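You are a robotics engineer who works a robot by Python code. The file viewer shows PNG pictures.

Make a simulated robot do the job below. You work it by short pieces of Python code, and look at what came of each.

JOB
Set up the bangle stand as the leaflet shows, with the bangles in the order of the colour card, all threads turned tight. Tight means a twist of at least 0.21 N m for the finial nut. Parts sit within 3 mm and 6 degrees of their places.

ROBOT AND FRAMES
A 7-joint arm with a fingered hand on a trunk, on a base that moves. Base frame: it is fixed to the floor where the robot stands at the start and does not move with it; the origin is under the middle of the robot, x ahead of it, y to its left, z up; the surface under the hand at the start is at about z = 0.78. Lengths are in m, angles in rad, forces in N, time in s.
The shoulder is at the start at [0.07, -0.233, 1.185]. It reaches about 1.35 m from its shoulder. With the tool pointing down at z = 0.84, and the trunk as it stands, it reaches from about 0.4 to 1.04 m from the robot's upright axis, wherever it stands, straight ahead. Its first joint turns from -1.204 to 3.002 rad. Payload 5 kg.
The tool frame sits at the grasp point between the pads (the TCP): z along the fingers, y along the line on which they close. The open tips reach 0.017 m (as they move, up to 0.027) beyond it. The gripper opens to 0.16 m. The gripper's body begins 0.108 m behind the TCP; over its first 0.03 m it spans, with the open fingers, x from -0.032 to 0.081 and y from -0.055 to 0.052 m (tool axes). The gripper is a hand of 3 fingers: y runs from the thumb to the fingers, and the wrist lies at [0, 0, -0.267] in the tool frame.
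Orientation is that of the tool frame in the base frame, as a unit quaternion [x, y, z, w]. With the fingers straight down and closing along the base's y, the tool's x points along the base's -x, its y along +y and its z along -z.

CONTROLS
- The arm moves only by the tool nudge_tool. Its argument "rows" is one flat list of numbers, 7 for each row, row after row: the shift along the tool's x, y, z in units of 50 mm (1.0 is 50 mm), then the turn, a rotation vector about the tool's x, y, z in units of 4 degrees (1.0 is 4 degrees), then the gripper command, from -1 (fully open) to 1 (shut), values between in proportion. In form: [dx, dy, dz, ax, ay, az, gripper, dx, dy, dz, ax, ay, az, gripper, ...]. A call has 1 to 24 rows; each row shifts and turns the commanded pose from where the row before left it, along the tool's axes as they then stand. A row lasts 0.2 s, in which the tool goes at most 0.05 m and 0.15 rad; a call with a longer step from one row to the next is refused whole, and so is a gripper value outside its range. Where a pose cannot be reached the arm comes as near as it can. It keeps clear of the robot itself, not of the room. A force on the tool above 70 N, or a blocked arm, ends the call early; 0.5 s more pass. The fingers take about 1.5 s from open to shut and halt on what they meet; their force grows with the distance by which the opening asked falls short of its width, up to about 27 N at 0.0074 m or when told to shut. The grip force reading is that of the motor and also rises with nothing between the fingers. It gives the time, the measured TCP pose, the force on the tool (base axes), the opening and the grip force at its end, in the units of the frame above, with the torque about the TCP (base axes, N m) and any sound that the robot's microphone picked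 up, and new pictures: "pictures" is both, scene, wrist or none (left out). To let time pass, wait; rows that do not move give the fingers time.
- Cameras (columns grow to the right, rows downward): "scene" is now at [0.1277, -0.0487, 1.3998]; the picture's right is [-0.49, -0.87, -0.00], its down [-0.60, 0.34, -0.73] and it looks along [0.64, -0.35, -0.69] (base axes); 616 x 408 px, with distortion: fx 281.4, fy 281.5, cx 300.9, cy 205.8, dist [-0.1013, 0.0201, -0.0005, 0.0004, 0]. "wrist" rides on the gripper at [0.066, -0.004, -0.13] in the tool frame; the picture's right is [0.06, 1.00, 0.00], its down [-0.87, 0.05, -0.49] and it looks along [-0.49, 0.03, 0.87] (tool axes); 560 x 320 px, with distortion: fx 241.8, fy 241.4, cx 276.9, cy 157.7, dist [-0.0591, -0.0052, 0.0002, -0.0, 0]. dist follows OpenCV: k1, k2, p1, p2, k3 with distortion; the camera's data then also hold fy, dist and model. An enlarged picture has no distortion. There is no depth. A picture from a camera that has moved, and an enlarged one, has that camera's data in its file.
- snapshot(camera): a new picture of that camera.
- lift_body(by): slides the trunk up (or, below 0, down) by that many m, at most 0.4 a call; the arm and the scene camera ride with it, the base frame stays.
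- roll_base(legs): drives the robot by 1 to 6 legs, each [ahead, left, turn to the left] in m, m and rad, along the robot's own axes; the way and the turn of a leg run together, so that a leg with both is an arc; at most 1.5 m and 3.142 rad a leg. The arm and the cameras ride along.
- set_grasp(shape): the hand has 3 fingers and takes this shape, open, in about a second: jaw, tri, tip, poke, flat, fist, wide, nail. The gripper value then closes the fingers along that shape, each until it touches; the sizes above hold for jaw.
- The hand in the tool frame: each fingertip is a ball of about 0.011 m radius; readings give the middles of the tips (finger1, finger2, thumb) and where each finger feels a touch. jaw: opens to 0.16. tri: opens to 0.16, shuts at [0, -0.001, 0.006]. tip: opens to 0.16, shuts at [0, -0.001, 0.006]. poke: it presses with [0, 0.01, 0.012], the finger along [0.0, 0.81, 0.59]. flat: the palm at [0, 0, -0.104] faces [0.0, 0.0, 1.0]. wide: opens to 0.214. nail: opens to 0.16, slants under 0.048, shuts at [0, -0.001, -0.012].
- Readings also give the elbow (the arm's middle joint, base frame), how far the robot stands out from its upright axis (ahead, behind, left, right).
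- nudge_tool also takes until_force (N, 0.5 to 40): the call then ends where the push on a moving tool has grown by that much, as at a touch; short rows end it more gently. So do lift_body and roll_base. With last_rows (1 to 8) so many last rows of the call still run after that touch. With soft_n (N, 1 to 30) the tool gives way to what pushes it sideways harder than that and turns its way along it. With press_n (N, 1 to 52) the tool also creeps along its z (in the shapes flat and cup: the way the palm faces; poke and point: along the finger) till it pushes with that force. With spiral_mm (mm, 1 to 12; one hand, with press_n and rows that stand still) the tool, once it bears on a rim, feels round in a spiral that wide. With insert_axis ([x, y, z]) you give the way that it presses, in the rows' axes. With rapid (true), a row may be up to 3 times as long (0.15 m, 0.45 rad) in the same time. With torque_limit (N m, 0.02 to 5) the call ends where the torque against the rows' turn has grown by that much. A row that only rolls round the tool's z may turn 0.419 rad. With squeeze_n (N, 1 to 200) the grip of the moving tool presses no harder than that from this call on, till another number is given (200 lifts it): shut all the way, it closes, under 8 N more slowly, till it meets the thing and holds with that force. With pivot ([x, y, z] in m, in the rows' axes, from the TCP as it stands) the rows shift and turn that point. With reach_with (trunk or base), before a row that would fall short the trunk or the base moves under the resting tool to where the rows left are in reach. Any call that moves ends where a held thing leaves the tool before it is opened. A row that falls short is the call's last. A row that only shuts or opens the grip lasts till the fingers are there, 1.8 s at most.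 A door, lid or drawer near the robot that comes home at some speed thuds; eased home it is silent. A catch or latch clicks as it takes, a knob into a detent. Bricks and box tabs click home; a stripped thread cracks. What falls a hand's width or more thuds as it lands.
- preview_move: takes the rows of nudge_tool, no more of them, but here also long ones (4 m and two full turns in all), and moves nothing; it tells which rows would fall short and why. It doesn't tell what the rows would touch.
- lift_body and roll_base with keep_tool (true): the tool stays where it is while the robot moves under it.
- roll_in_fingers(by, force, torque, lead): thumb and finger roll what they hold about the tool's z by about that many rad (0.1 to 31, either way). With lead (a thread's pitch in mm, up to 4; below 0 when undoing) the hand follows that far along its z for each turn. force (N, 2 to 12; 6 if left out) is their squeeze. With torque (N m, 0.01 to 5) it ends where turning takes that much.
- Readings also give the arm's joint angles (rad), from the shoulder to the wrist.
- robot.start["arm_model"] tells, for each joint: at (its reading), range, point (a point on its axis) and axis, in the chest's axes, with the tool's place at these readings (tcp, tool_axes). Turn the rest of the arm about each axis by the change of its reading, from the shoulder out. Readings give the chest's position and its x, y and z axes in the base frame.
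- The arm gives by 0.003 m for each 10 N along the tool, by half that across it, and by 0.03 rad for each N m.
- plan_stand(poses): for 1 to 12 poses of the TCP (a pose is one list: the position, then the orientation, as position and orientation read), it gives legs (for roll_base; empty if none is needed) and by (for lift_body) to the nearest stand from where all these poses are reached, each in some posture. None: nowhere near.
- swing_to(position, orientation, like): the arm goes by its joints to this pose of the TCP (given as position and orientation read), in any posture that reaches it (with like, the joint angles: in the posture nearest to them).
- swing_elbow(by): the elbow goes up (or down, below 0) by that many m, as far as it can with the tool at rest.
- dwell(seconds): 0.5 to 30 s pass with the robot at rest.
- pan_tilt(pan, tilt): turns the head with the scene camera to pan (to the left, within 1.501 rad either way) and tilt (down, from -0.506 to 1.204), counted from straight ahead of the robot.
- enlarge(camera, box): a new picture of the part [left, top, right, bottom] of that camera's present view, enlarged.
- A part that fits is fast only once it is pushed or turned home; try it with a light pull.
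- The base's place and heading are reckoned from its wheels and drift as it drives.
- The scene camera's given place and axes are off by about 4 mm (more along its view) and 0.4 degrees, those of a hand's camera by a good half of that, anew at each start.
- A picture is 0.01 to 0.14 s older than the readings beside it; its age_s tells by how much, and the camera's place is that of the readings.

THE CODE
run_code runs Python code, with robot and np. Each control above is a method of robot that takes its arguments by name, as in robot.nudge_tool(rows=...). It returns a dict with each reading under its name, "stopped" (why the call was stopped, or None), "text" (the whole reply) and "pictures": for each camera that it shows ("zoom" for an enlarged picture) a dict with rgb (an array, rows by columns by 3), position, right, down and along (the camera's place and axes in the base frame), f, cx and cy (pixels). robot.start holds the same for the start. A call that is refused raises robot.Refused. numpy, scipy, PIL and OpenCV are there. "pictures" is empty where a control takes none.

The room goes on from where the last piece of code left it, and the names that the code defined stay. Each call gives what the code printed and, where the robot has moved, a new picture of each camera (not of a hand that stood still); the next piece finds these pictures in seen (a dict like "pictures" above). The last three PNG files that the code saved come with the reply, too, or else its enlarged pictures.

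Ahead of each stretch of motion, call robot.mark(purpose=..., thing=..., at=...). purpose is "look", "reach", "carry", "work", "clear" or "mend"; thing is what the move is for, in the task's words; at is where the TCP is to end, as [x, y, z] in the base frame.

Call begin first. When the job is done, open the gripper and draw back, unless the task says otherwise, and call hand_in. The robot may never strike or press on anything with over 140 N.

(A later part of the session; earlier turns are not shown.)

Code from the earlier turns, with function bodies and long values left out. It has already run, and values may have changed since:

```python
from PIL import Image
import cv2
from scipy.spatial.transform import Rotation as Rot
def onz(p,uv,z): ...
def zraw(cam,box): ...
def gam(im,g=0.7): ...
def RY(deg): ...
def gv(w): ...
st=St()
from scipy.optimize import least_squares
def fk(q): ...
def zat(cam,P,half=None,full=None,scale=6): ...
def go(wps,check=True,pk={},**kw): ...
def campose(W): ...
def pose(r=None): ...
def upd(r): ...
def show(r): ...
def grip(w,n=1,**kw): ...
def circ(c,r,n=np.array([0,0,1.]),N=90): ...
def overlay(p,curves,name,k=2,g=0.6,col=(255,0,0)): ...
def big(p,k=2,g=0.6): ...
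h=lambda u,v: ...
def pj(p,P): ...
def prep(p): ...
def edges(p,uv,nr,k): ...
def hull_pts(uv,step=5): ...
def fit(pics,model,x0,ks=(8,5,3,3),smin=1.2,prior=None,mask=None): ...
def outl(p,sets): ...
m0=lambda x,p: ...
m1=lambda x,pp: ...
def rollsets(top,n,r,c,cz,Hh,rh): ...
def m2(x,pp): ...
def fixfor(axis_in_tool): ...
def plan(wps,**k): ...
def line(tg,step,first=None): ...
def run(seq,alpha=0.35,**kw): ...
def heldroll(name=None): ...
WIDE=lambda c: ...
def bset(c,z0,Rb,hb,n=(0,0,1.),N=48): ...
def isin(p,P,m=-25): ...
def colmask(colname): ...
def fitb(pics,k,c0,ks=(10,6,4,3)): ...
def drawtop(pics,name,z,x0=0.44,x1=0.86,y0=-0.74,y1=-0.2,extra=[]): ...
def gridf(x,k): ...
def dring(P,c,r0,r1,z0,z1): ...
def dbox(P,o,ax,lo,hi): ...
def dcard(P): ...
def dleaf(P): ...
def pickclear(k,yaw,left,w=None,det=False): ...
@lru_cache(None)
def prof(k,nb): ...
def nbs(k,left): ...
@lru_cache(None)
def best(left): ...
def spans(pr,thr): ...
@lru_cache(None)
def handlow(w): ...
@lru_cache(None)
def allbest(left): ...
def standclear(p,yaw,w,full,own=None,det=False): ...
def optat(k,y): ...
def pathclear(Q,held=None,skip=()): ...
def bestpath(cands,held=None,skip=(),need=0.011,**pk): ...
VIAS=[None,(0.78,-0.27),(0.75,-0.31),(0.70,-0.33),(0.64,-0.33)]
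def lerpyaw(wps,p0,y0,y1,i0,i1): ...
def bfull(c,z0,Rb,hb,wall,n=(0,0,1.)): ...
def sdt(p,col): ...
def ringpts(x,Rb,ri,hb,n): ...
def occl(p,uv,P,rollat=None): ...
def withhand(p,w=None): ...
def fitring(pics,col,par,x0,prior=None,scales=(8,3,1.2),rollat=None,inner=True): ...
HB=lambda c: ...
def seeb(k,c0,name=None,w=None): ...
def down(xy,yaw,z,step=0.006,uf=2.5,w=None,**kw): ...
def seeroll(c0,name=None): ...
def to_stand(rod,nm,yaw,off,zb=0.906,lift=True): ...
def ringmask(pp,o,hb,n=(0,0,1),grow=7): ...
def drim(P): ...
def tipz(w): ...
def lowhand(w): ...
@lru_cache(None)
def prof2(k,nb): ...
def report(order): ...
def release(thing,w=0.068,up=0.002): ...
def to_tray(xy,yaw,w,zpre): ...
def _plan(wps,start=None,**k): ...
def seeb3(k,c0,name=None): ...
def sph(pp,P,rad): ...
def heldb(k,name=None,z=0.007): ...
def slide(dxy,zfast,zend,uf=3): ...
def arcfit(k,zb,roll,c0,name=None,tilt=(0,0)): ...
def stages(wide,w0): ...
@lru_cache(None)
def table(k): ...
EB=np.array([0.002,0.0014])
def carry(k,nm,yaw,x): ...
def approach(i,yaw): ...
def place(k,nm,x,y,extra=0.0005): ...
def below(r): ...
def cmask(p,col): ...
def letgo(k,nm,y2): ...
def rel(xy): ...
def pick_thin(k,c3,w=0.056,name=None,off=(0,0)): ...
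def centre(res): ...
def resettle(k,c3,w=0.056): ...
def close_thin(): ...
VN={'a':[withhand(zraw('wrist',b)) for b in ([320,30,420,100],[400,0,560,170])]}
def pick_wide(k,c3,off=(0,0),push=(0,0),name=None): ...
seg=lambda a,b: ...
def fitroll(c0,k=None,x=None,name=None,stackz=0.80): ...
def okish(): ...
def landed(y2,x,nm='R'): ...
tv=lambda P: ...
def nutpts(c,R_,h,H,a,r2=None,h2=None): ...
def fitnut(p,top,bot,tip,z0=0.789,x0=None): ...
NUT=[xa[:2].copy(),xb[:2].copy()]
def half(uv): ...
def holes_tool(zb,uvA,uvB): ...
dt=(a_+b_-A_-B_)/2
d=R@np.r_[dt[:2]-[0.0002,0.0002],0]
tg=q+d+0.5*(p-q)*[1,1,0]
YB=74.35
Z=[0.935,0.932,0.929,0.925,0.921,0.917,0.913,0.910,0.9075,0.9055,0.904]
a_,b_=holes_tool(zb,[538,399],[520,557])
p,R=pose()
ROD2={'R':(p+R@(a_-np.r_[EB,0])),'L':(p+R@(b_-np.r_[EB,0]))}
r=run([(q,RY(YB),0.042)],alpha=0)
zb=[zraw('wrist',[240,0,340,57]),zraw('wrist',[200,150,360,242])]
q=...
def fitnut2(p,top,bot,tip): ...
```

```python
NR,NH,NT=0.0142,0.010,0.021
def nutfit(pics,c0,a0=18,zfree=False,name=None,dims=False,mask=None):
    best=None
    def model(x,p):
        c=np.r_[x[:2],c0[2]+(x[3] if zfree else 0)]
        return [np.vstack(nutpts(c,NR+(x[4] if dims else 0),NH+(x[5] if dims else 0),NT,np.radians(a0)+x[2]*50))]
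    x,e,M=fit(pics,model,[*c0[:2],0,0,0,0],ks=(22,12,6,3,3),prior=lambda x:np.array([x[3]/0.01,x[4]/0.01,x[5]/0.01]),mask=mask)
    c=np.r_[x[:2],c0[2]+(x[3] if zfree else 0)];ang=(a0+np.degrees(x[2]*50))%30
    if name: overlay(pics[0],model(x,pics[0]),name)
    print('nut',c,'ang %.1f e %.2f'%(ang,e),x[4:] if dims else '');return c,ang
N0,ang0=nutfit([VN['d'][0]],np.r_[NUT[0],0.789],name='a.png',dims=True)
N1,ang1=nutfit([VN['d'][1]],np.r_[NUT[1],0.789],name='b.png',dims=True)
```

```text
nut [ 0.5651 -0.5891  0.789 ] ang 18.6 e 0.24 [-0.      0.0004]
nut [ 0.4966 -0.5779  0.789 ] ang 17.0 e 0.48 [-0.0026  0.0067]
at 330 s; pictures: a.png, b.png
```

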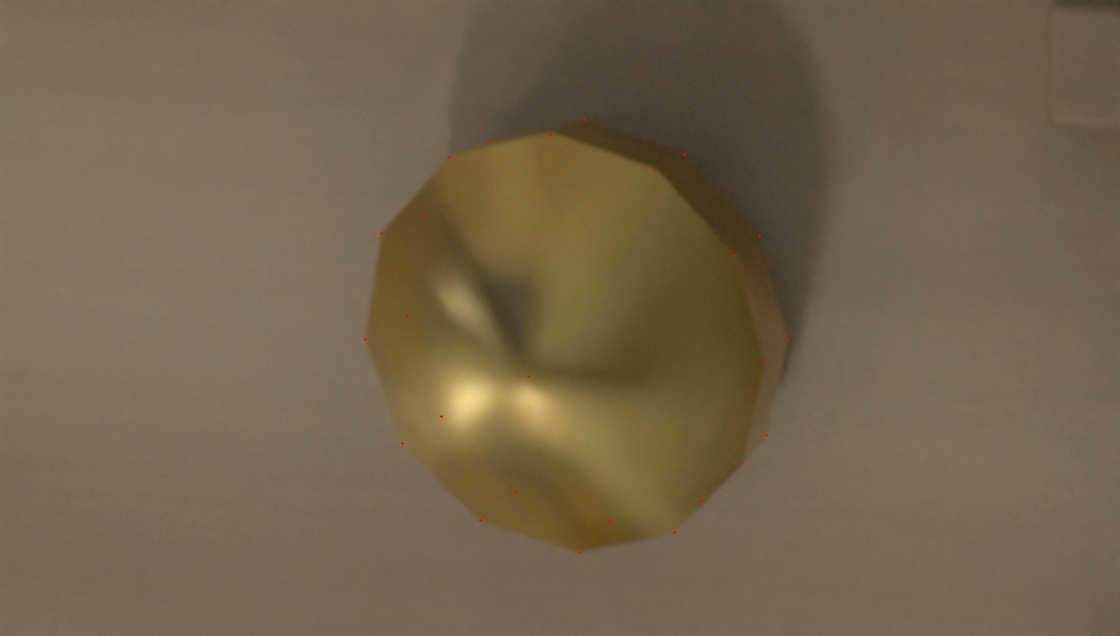

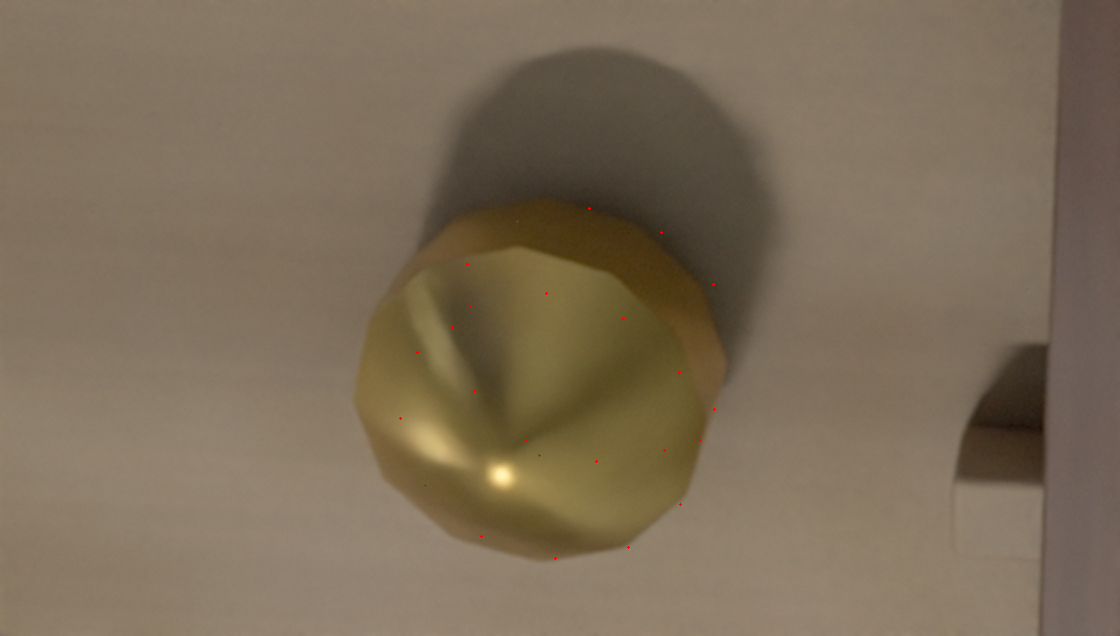

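```python
def seenut(c0,name=None,zfree=False,a0=18,p=None,mask=None):
    p=p or zat('wrist',np.r_[c0[:2],c0[2]+0.008],scale=5)
    hsv=cv2.cvtColor(cv2.GaussianBlur(gam(p['rgb'],0.55),(0,0),1.5),cv2.COLOR_RGB2HSV);s_=hsv[...,1].astype(np.uint8)
    th,m=cv2.threshold(s_,0,1,cv2.THRESH_OTSU);m=(s_>max(th,95)).astype(np.uint8);m=cv2.morphologyEx(m,cv2.MORPH_CLOSE,np.ones((9,9),np.uint8))
    n,lab,stt,cen=cv2.connectedComponentsWithStats(m);u=pj(p,np.r_[c0[:2],c0[2]+0.007])[0]
    i=min([j for j in range(1,n) if stt[j,4]>3000],key=lambda j:np.linalg.norm(cen[j]-u))
    hull=cv2.convexHull(np.argwhere(lab==i)[:,::-1].astype(np.int32));Mo=cv2.moments(hull);cu=np.array([Mo['m10'],Mo['m01']])/Mo['m00']
    c=onz(p,cu,c0[2]+0.0055)
    return nutfit([p],np.r_[c[:2],c0[2]],a0=a0,zfree=zfree,name=name,mask=mask)
N1,ang1=seenut(np.r_[NUT[1],0.789],p=VN['d'][1])
eb=(RY(168.2)@np.r_[EB,0])[:2];NT0=N0[:2]-eb;NT1=N1[:2]-eb;print(NT0,NT1)
def to_nut(xy,yaw,w=0.044,zpre=0.835):
    robot.mark(purpose='reach',thing='finial nut',at=[*xy,0.805])
    p=st.cp.copy();C=[]
    for via in VIAS:
        for h1 in (0.965,0.985):
            for hh in (0.87,0.92):
                wps=[((p[0],p[1],h1),0,w,h1-0.945)]
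                if via: wps.append(((*via,h1-0.012),0,w,0.08))
                wps+=[((xy[0],xy[1],hh),0,w,min(0.08,hh-zpre-0.005)),((xy[0],xy[1],zpre),0,w)]
                C.append(lerpyaw(wps,p,st.yaw,yaw,0,len(wps)-2))
    wps,cost=bestpath(C,skip=('L','R'));print([np.round(w_[0],3) for w_ in wps])
    seq,Q=plan(wps);print('z over right rod',[np.round(q_[:3],3) for q_ in Q if -0.23<q_[1]<-0.13])
    return wps
wps=to_nut(NT0,64)
```

```text
nut [ 0.4955 -0.5744  0.789 ] ang 18.4 e 0.21 
[ 0.5635 -0.5873] [ 0.4938 -0.5727]
path {'card': 25, 'leaf': 123, 'L': 23, 'R': 23} 17 rows 0.59
[array([ 0.8  , -0.128,  0.965]), array([ 0.75 , -0.31 ,  0.953]), array([ 0.563, -0.587,  0.87 ]), array([ 0.563, -0.587,  0.835])]
z over right rod [array([ 0.791, -0.16 ,  0.963]), array([ 0.78 , -0.203,  0.96 ])]
at 330 s; pictures: none, as the robot has not moved
```

```python
r=go(wps);print(r['fingertips'])
p,R=pose();c,ang=seenut(np.r_[NT0+(R@np.r_[EB,0])[:2],0.789],name='a.png');print('in tool',R.T@(c-p))
c_,ang=seenut(c,zfree=True);print('in tool',R.T@(c_-p))
```

```text
17 rows; err [ 0.0009 -0.0021 -0.002 ] t 333.7 p [ 0.5643 -0.5894  0.833 ] yaw 63.8 z [ 0.0037 -0.0006] F [0.6, 0.4, -0.4] T [-0.01, 0.01, 0.0] open 0.0426 gf 0.0 stop None {}
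[[0.0148, 0.032, 0.0065], [-0.0147, 0.0317, 0.0065], [0.0003, -0.0337, 0.0052]]
nut [ 0.5629 -0.5892  0.789 ] ang 18.6 e 0.25 
in tool [0.0005 0.0015 0.044 ]
nut [ 0.5628 -0.5894  0.7897] ang 18.4 e 0.23 
in tool [0.0007 0.0015 0.0433]
at 334 s; pictures: scene, wrist, a.png
```

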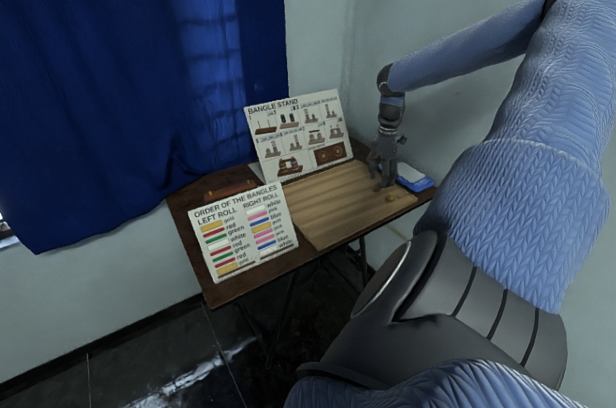

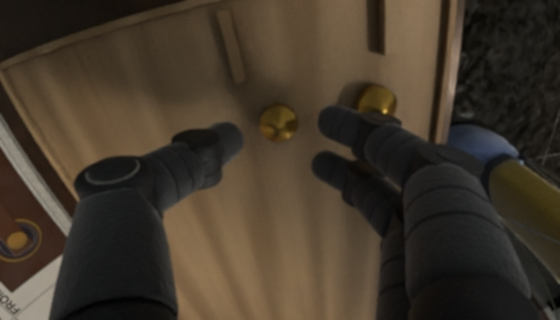

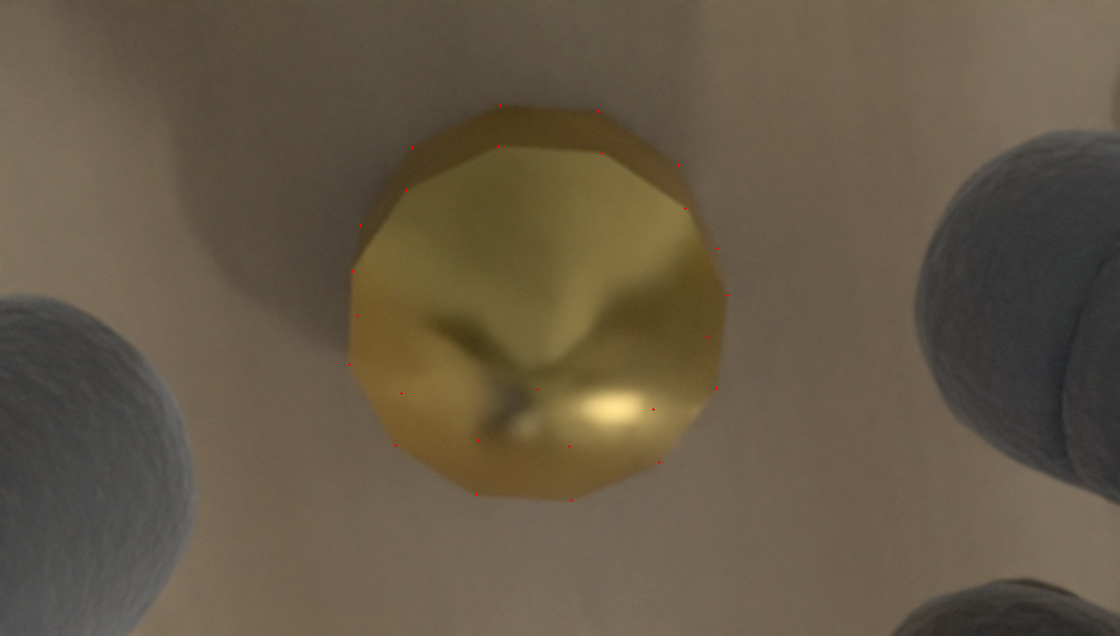

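```python
ETNUT=np.array([0.002,0.0026,0])
def pick_nut(c,yaw):
    p,R=pose();Rt=RY(yaw);st.yawhint=yaw
    tgt=rel(c[:2]-(R@ETNUT)[:2]);z0=st.cp[2];D=0.5*(z0+p[2])-0.789-0.0175+0.5*(z0-p[2])*0
    D=(p[2]-0.789)-0.0175+0.5*(z0-p[2])
    r=run([(np.r_[tgt,z0-D*f],Rt,w) for f,w in ((0.12,0.042),(0.45,0.040),(0.8,0.038),(1,0.036))],alpha=0,squeeze_n=6)
    r=robot.nudge_tool(rows=[0,0,0,0,0,0,gv(0.036)]*4,press_n=2);upd(r);show(r);print(r['fingertips'])
    p,R=pose();c2,ang=seenut(c,name='a.png',zfree=True);t=R.T@(c2-p);print('in tool',t)
    return c2,t
c2,t=pick_nut(c,64)
```

```text
t 335.9 p [ 0.5668 -0.5894  0.8043] yaw 63.9 z [ 0.0019 -0.0014] F [0.2, 0.4, 0.2] T [-0.02, 0.04, -0.03] open 0.036 gf 0.0 stop None {'mean force': [-0.09, 0.11, -0.11], 'touch': [[0.0158, 0.0271, 0.019], None, None]}
[[0.0153, 0.0273, 0.0062], [-0.0151, 0.0288, 0.0065], [-0.0006, -0.0305, 0.0047]]
nut [ 0.5629 -0.5887  0.7902] ang 18.5 e 0.23 
in tool [0.001  0.0038 0.0141]
at 336 s; pictures: scene, wrist, a.png
```

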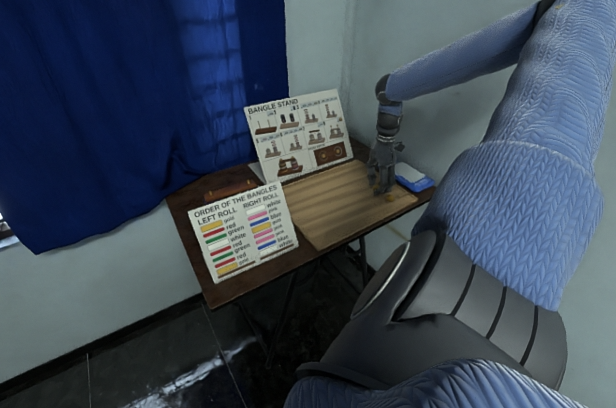

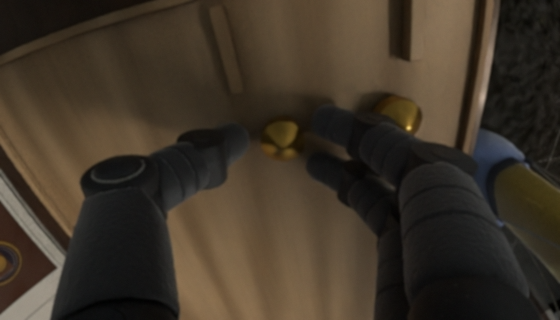

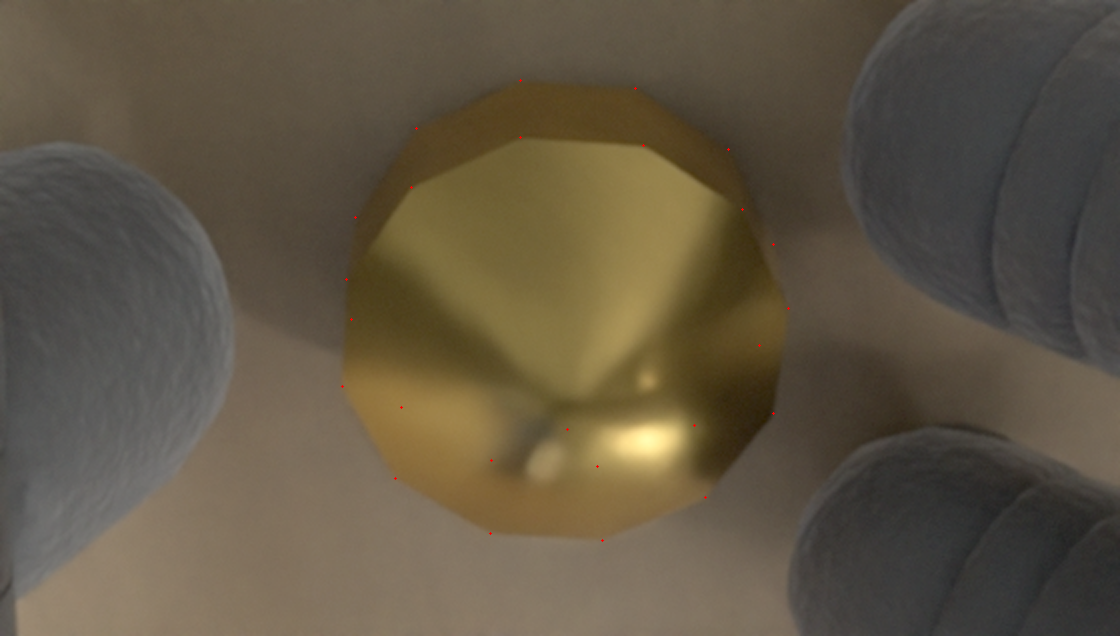

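```python
NR,NH=0.0145,0.0103
r=robot.nudge_tool(rows=[0,0,0,0,0,0,1]*4,press_n=2,squeeze_n=6);upd(r);show(r);st.w=0;print(r['fingertips'],below(r))
p,R=pose();st.cp=p.copy();st.cR=RY(64)
c2,ang=seenut(c,name='a.png',zfree=True);t=R.T@(c2-p);print('in tool',t)
```

```text
t 337.6 p [ 0.567  -0.5895  0.8042] yaw 63.9 z [ 0.0024 -0.0011] F [-0.4, -0.3, 2.1] T [0.03, 0.0, 0.0] open 0.0179 gf 5.2 stop None {'mean force': [-0.38, 0.09, 1.73], 'touch': [[0.0086, 0.0126, 0.0043], [-0.0099, 0.0118, 0.0085], [0.0011, -0.0148, 0.0084]]}
[[0.0143, 0.0201, 0.0068], [-0.015, 0.0182, 0.0058], [-0.0007, -0.0224, 0.005]] [-0.0025, 0.0027, 0.0034]
nut [ 0.5636 -0.5874  0.787 ] ang 18.0 e 0.26 
in tool [-0.0004  0.0041  0.0172]
at 338 s; pictures: scene, wrist, a.png
```

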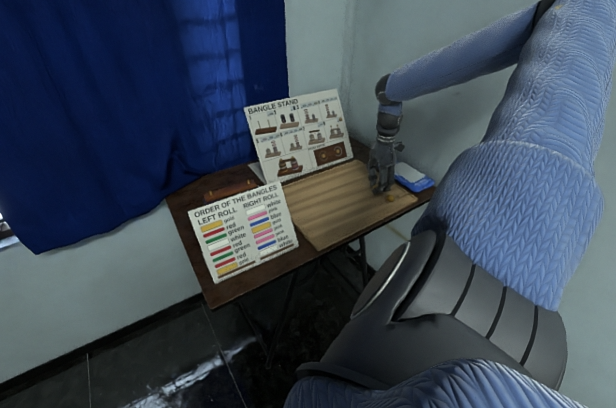

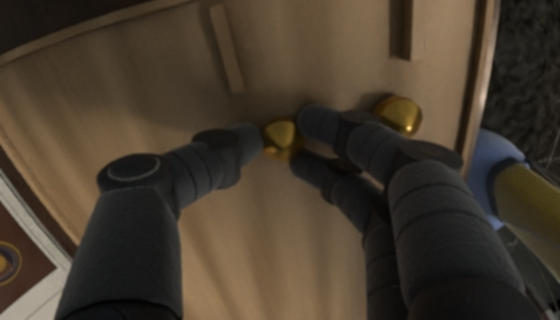

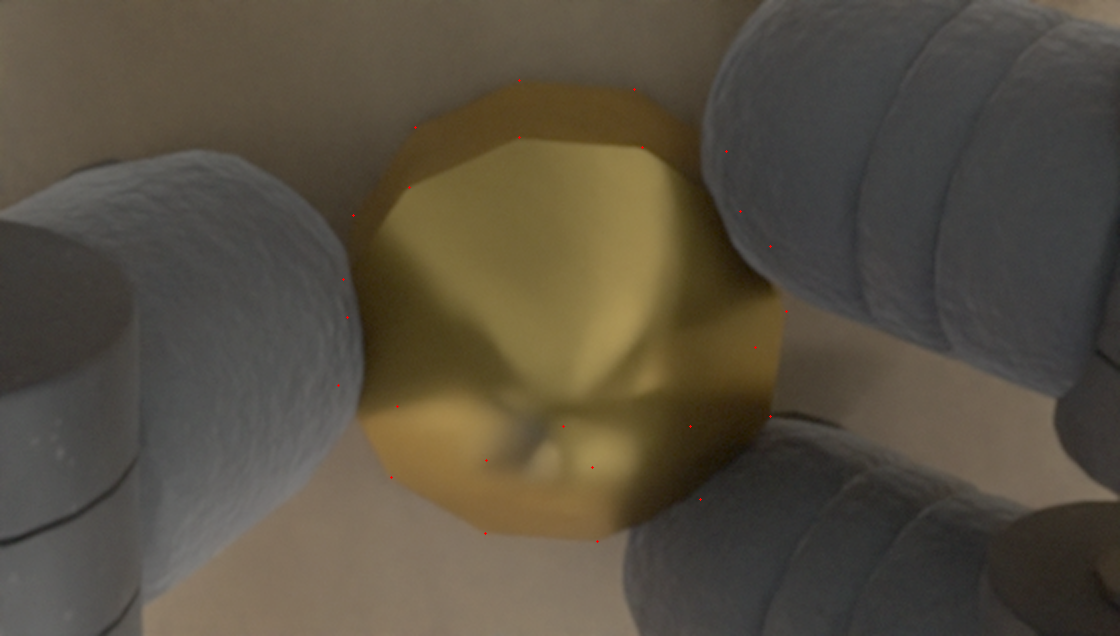

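```python
def carry_nut(nm,yaw,t,zh=0.985):
    T=ROD2[nm][:2]-(RY(yaw)@np.r_[t[:2]-EB,0])[:2]
    robot.mark(purpose='carry',thing='finial nut onto the %s rod'%('left' if nm=='L' else 'right'),at=[*T,0.937])
    p=st.cp.copy();C=[]
    for via in VIAS:
        for h1 in (zh+0.008,zh+0.02):
            for hh in (0.88,0.92,0.96):
                wps=[((p[0],p[1],p[2]+0.012),0,0,0.004),((p[0],p[1],hh),0,0,min(0.08,hh-p[2]-0.02))]
                if via: wps.append(((*via,h1),0,0,0.08))
                wps+=[((T[0],T[1],h1),0,0,h1-zh-0.001),((T[0],T[1],zh),0,0)]
                C.append(lerpyaw(wps,p,st.yaw,yaw,1,len(wps)-2))
    wps,cost=bestpath(C,held=0.02);print([np.round(w_[0],3) for w_ in wps]);assert cost<1.2
    r=go(wps,pk=dict(amax=0.25));print(r['fingertips']);return r
r=carry_nut('L',74.3,t)
zn=zraw('wrist',[225,85,335,175]);Image.fromarray(big(zn,2,0.55)).save('a.png')
```

```text
path {'card': 39, 'leaf': 173, 'L': 48, 'R': 53} 18 rows 0.65
[array([ 0.567, -0.59 ,  0.816]), array([ 0.567, -0.59 ,  0.88 ]), array([ 0.7  , -0.33 ,  0.993]), array([ 0.818, -0.073,  0.993]), array([ 0.818, -0.073,  0.985])]
19 rows; err [-0.0022 -0.0005 -0.    ] t 341.8 p [ 0.816  -0.0732  0.985 ] yaw 74.1 z [ 0.0002 -0.001 ] F [-1.3, 0.6, -0.6] T [0.02, 0.04, -0.02] open 0.0178 gf 5.5 stop None {'touch': [[0.009, 0.013, 0.004], [-0.0088, 0.0108, 0.0043], [0.0002, -0.0119, 0.0042]]}
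[[0.0147, 0.02, 0.007], [-0.0153, 0.017, 0.0058], [-0.0007, -0.0224, 0.005]]
at 342 s; pictures: scene, wrist, a.png
```

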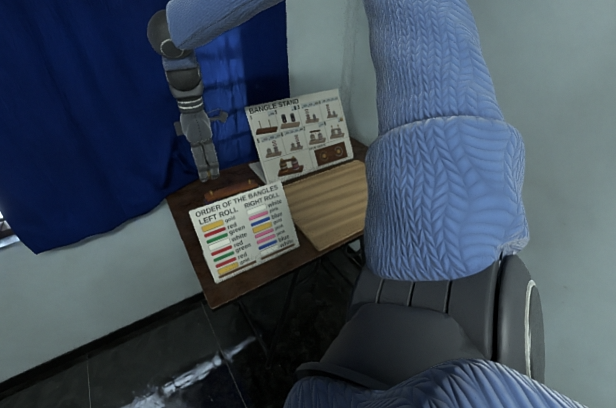

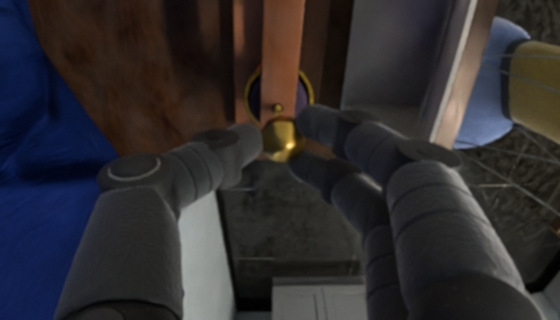

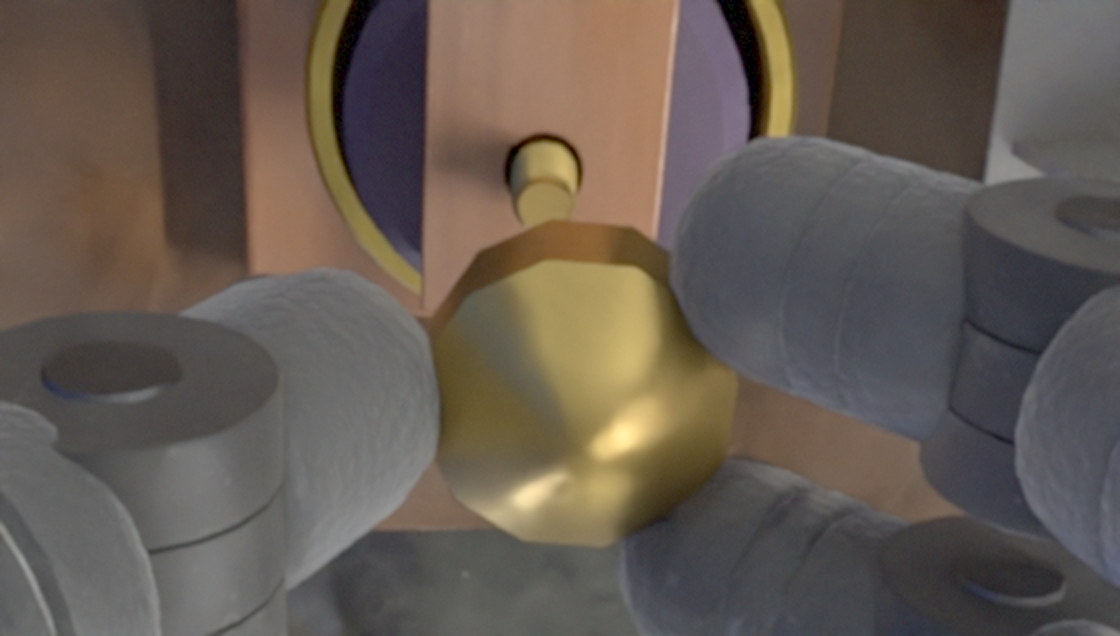

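```python
NR,NH,NT=0.014,0.010,0.021
def nut_in_tool(pic,top,bot,x0=(0.002,0.003,0.012),free=True):
    p,R=pose();top=half(top);bot=half(bot);best=None
    def pts(x):
        t=x[3]*50+np.arange(12)*np.pi/6;Q=Rot.from_rotvec([x[4]*30,x[5]*30,0]).as_matrix();ring=np.c_[np.cos(t),np.sin(t),0*t]*NR
        return p+(x[:3]+ring@Q.T)@R.T,p+(x[:3]+(ring-[0,0,NH])@Q.T)@R.T
    for a0 in np.arange(0,np.pi/6,0.13):
        def f(x):
            B_,T_=pts(x);ut,ub=pj(pic,T_),pj(pic,B_);o=[]
            for q in top: d=ut-q;o+=list(d[np.argmin((d**2).sum(1))])
            for q in bot: d=ub-q;o+=list(d[np.argmin((d**2).sum(1))])
            return np.r_[o,x[4:6]*30/(0.1 if free else 0.001)]
        s=least_squares(f,[*x0,a0/50,0,0],x_scale=0.001)
        if best is None or s.cost<best.cost: best=s
    x=best.x;print('nut',x[:3],'ang %.1f'%(np.degrees(x[3]*50)%30),'tilt',np.degrees(x[4:6]*30),'rms %.2f'%np.sqrt(2*best.cost/len(best.fun)));return x
TOPV=[(552,259),(631,265),(474,292),(737,378),(728,448),(601,548),(522,540),(459,496)];BOTV=[(557,220),(631,227),(478,253)]
xn=nut_in_tool(zn,TOPV,BOTV);xn0=nut_in_tool(zn,TOPV,BOTV,free=False)
p,R=pose()
for z in (0.9213,):
    print('rod',R.T@(onz(zn,half([545,207]),z)-p),'hole',R.T@(onz(zn,half([545,173]),z-0.0128)-p),onz(zn,half([545,207]),z))
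print('gold ring dia',np.linalg.norm(np.diff(onz(zn,half([(306,95),(796,95)]),0.8875),axis=0)),'bar w',np.linalg.norm(np.diff(onz(zn,half([(425,165),(665,180)]),0.9085),axis=0)))
```

```text
nut [0.0008 0.0038 0.0142] ang 16.1 tilt [-0.9084 -2.0419] rms 1.39
nut [0.0013 0.0037 0.0137] ang 16.2 tilt [-0.0043 -0.013 ] rms 1.52
rod [-0.0014  0.0011  0.0637] hole [-0.0013  0.0011  0.0765] [ 0.8154 -0.0716  0.9213]
gold ring dia 0.06652693079900077 bar w 0.030336337751456447
at 342 s; pictures: none, as the robot has not moved
```

```python
zref=zraw('wrist',[215,52,345,126]);RODREF=onz(zn,half([545,207]),0.9213);pref,Rref=pose()
Image.fromarray(big(zref,2,0.55)).save('a.png')
tg=np.array([0.8189,-0.0705]);q=st.cp.copy();st.yawhint=74.3
r=run([(np.r_[q[:2]+(tg-q[:2])*f,z],RY(74.3),0) for f,z in ((0.4,0.98),(0.85,0.969),(1,0.957),(1,0.947),(1,0.942))],alpha=0);show(r)
zn=zraw('wrist',[195,62,365,162]);Image.fromarray(big(zn,2,0.55)).save('b.png')
```

```text
t 343.1 p [ 0.8175 -0.0697  0.9418] yaw 74.6 z [-0.0005  0.0012] F [0.0, -0.4, -0.8] T [0.01, 0.01, 0.01] open 0.0178 gf 6.2 stop None {'touch': [[0.0085, 0.013, 0.0041], [-0.0089, 0.0113, 0.0055], [-0.0004, -0.0116, 0.0054]]}
at 343 s; pictures: scene, wrist, a.png, b.png
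```

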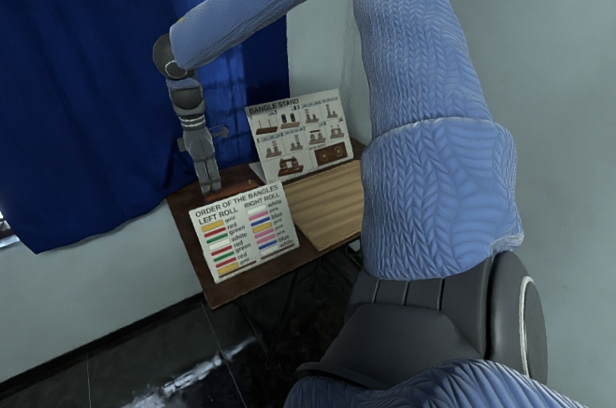

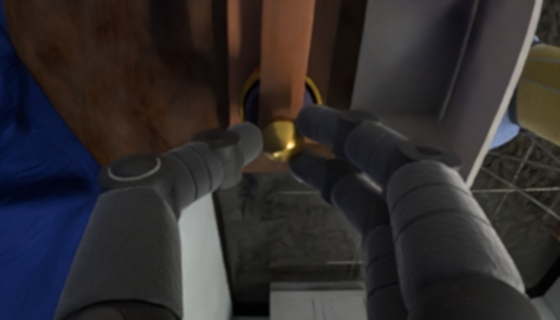

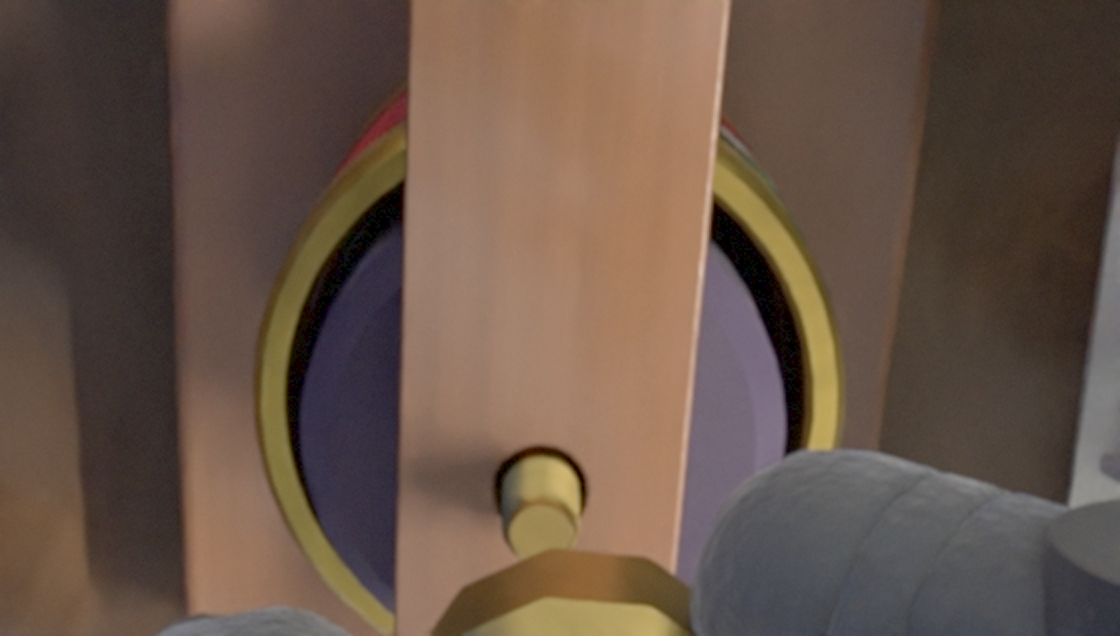

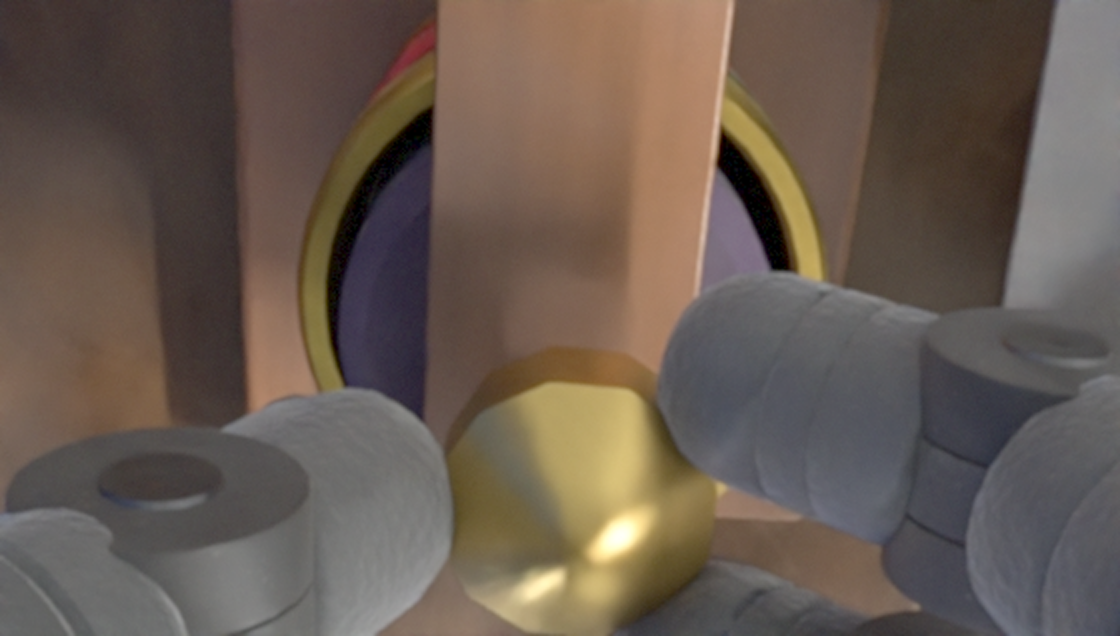

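```python
def edgecirc(pic,c0,r0,z,angs,sign,zfree=False):
    # radial search for the strongest edge of the given sign
    g=cv2.GaussianBlur(gam(pic['rgb'],0.55).astype(np.float32),(0,0),0.8);g=g[...,0]+g[...,1]
    from scipy.ndimage import map_coordinates
    P=[]
    for a in np.radians(angs):
        rr=np.linspace(r0-0.0035,r0+0.0035,71);Q=np.c_[c0[0]+rr*np.cos(a),c0[1]+rr*np.sin(a),np.full(71,z)];uv=pj(pic,Q)
        v=map_coordinates(g,[uv[:,1],uv[:,0]],order=1);d=sign*np.gradient(v);i=np.argmax(d[3:-3])+3;w=np.maximum(d[i-3:i+4],0);P.append((Q[i-3:i+4]*w[:,None]).sum(0)/w.sum())
    P=np.array(P);s=least_squares(lambda x:np.linalg.norm(P[:,:2]-x[:2],axis=1)-x[2],[*c0[:2],r0],loss='soft_l1',f_scale=0.0002,x_scale=0.001)
    return s.x,np.median(np.abs(s.fun)),P
base=-105.7
angs=np.r_[base+np.arange(45,80,3),base-np.arange(45,92,3)]
e0,m0,P0=edgecirc(zref,RODREF,0.0305,0.8875,angs,1);e1,m1,P1=edgecirc(zn,RODREF,0.0305,0.8875,angs,1);print(e0,m0,e1,m1)
p,R=pose();rod=np.r_[RODREF[:2]+e1[:2]-e0[:2],0.9213];print('rod in tool',R.T@(rod-p))
for pic,pts_,(p_,R_) in ((zref,[(401,400),(692,400)],(pref,Rref)),(zn,[(429,270),(700,270)],(p,R))):
    Q=(onz(pic,half(pts_),0.9085)-p_)@R_;print('bar edges',Q[:,1],Q[:,1].mean())
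print('rod ref in tool',Rref.T@(RODREF-pref))
overlay(zn,[P1],'a.png')
```

```text
[ 0.814  -0.074   0.0299] 2.4691748148371676e-05 [ 0.8137 -0.0735  0.03  ] 4.197275990690773e-05
rod in tool [0.002  0.0019 0.0205]
bar edges [-0.014   0.0159] 0.0009805327479653365
bar edges [-0.0132  0.0168] 0.0018085207103698603
rod ref in tool [-0.0014  0.0011  0.0637]
at 343 s; pictures: a.png
```

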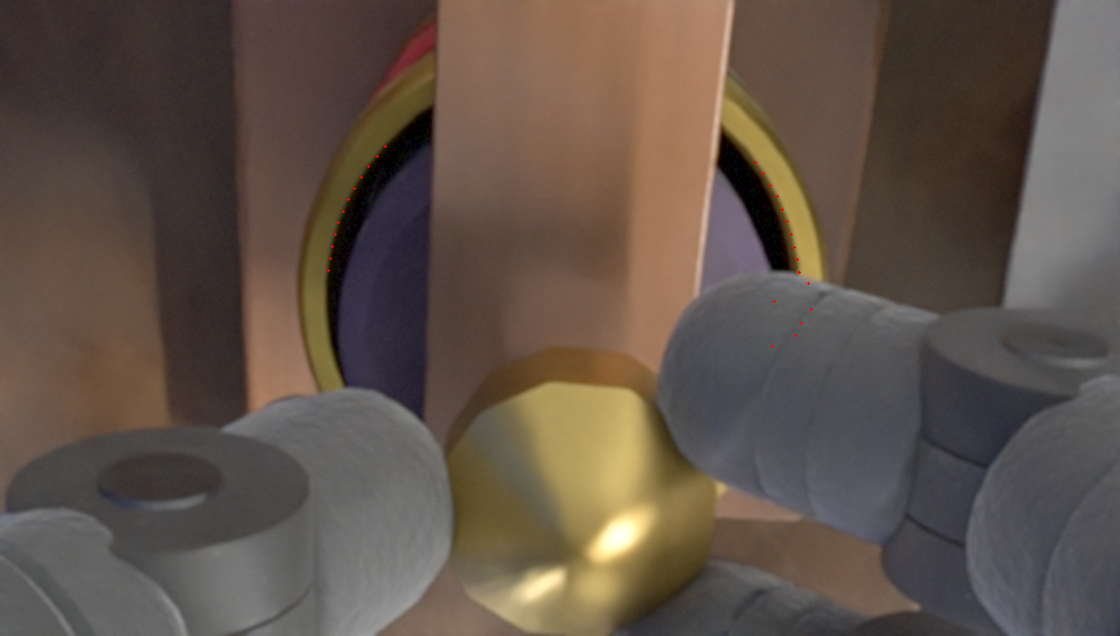

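```python
q=st.cp.copy();q[:2]+=(R@np.r_[0.0003,-0.001,0])[:2]
Z=[0.9405,0.939,0.9375,0.936,0.9345,0.933,0.931,0.929,0.927]
r=run([(np.r_[q[:2],z],RY(74.3),0) for z in Z],alpha=0,until_force=3,soft_n=1.5);show(r);print(r['text'][-400:])
def rodnow(name='b.png',z=0.8875):
    zn=zraw('wrist',[195,62,365,162]);Image.fromarray(big(zn,2,0.55)).save(name)
    e1,m1,P1=edgecirc(zn,RODREF,0.0305,z,angs[angs>base-78],1);p,R=pose();rod=np.r_[RODREF[:2]+e1[:2]-e0[:2],0.9213];print(e1,m1,'rod in tool',R.T@(rod-p));return zn
zn=rodnow()
```

```text
t 345.4 p [ 0.82   -0.0709  0.9283] yaw 74.7 z [-0.0002  0.0011] F [-1.5, -1.3, 0.6] T [-0.02, -0.04, -0.04] open 0.0178 gf 6.5 stop stopped in row 9: the force on the tool changed by as much as was asked; the commanded pose now lies on the row's line, as far along as the tool got {'touch': [[0.0093, 0.0123, 0.004], [-0.0092, 0.0105, 0.0041], [-0.0001, -0.0122, 0.0044]]}
367]
robot x, y, heading: [0.0382, 0.2607, 0.182]
stands out: [0.784, 0.28, 0.28, 0.721]
chest position: [0.0424, 0.2517, 1.1824]
chest axes: [[0.9832, 0.1823, -0.0037], [-0.1823, 0.9832, 0.005], [0.0046, -0.0042, 1.0]]
head pan, tilt: [-0.948, 0.681]
stopped in row 9: the force on the tool changed by as much as was asked; the commanded pose now lies on the row's line, as far along as the tool got
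[ 0.8145 -0.0736  0.0302] 0.0001461995690853965 rod in tool [0.0013 0.0039 0.007 ]
at 345 s; pictures: scene, wrist, b.png
```

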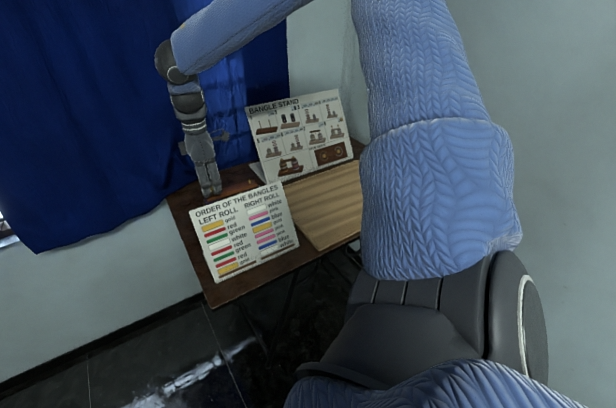

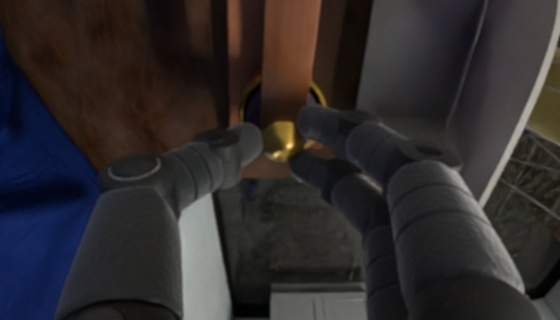

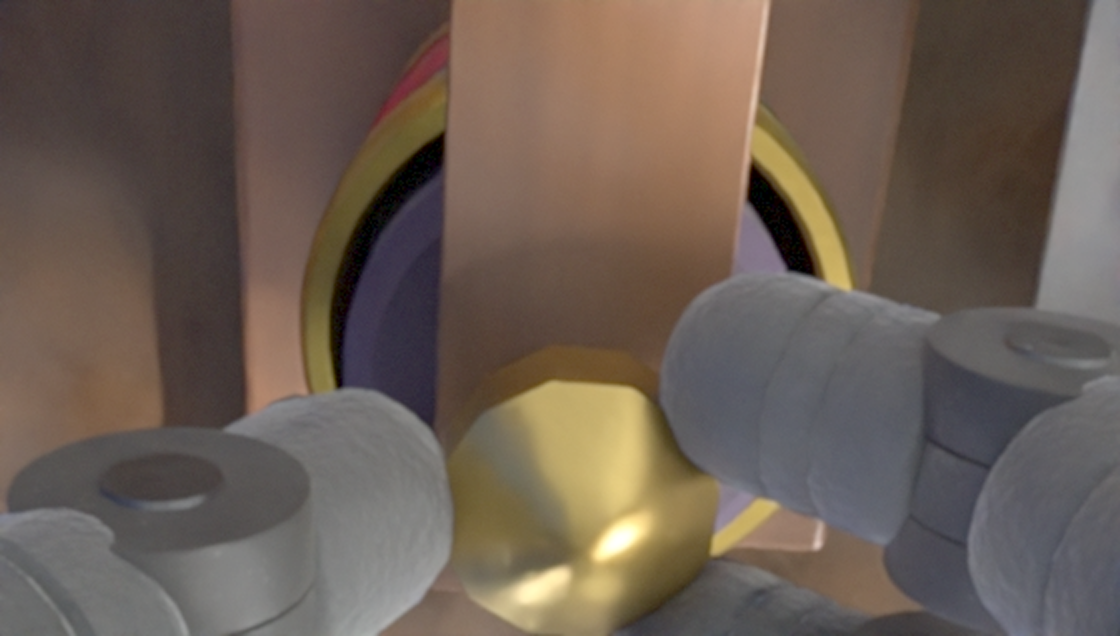

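```python
robot.mark(purpose='work',thing='left finial nut',at=[*pose()[0][:2],0.926])
r=robot.roll_in_fingers(by=12.6,force=6,torque=0.1,lead=1.25);print(r['text']);upd(r);show(r)
st.W=robot.snapshot(camera='wrist')['pictures']['wrist']
zn=rodnow()
```

```text
time: 397.4
position: [0.8175, -0.0722, 0.9249]
orientation: [-0.588, 0.809, -0.008, 0.001]
ft_force: [1.1, 0.1, 0.0]
mean force: [0.07, -0.51, -0.06]
ft_torque: [-0.01, 0.02, 0.01]
opening: 0.047
grasp_force: 0.1
shape: tip
fingertips: [[0.0154, 0.0343, 0.007], [-0.0148, 0.0344, 0.0065], [-0.0002, -0.0348, 0.0051]]
joint angles: [-0.59, 2.505, 0.194, 1.927, -0.745, 0.464, -0.112]
elbow: [0.4901, -0.2294, 1.5436]
trunk travel left (down, up): [-0.573, 0.367]
robot x, y, heading: [0.0382, 0.2607, 0.182]
stands out: [0.789, 0.28, 0.28, 0.665]
chest position: [0.0424, 0.252, 1.1824]
chest axes: [[0.9832, 0.1823, -0.0038], [-0.1823, 0.9832, 0.0047], [0.0046, -0.0039, 1.0]]
head pan, tilt: [-0.948, 0.681]
fingers rolled: 12.601
strokes: 6
t 397.4 p [ 0.8174 -0.0725  0.9244] yaw 72.0 z [ 0.0118 -0.0132] F [1.1, 0.1, 0.0] T [-0.01, 0.02, 0.01] open 0.047 gf 0.1 stop None {'mean force': [0.07, -0.51, -0.06]}
[ 0.8153 -0.0731  0.0283] 0.0006079041582097815 rod in tool [-0.0015  0.0012  0.0031]
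at 397 s; pictures: scene, wrist, b.png
```

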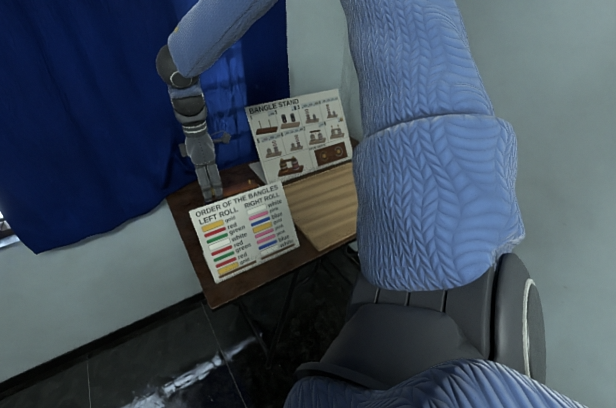

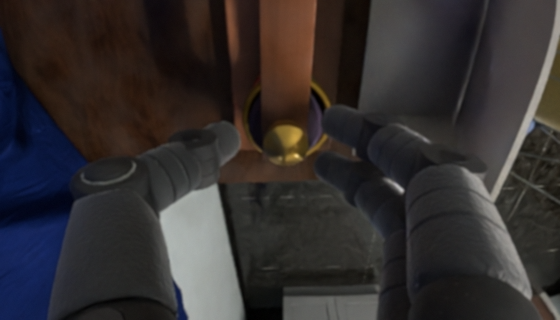

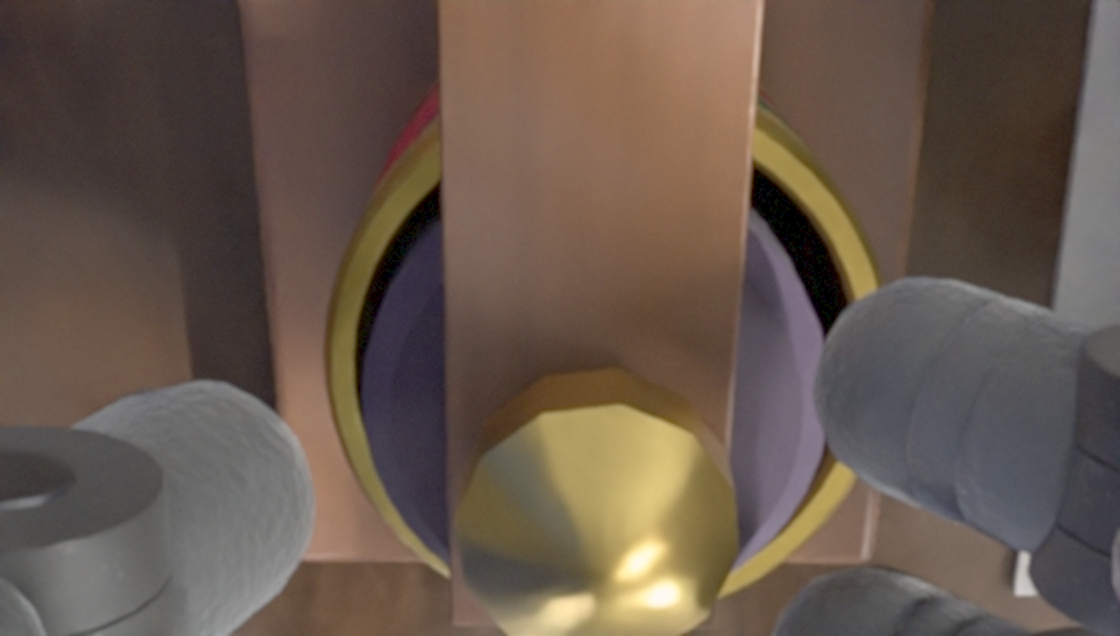

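```python
zq=zraw('wrist',[236,115,336,175]);Image.fromarray(big(zq,2,0.55)).save('a.png')
p,R=pose()
E=onz(zn,half([(440,20),(452,560),(763,20),(735,400)]),0.9085);print(E,np.degrees(np.arctan2(*(E[1]-E[0])[1::-1])),np.degrees(np.arctan2(*(E[3]-E[2])[1::-1])))
E=onz(zref,half([(410,20),(396,600),(728,20),(680,540)]),0.9085);print(E,np.degrees(np.arctan2(*(E[1]-E[0])[1::-1])),np.degrees(np.arctan2(*(E[3]-E[2])[1::-1])))
print('base edge',onz(zn,half([(240,10),(280,560),(870,558)]),0.805))
zs=zat('scene',np.array([0.80,-0.128,0.915]),scale=6);Image.fromarray(big(zs,2,0.6)).save('b.png')
```

```text
[[ 0.8152 -0.1186  0.9085]
 [ 0.8294 -0.0649  0.9085]
 [ 0.7865 -0.1113  0.9085]
 [ 0.7959 -0.0757  0.9085]] 75.14443191724504 75.21993043178065
[[ 0.8177 -0.1192  0.9085]
 [ 0.8333 -0.0634  0.9085]
 [ 0.7884 -0.1128  0.9085]
 [ 0.802  -0.0635  0.9085]] 74.4265367026876 74.60261813424006
base edge [[ 0.8562 -0.1164  0.805 ]
 [ 0.8819 -0.0236  0.805 ]
 [ 0.7752  0.0025  0.805 ]]
at 397 s; pictures: a.png, b.png
```

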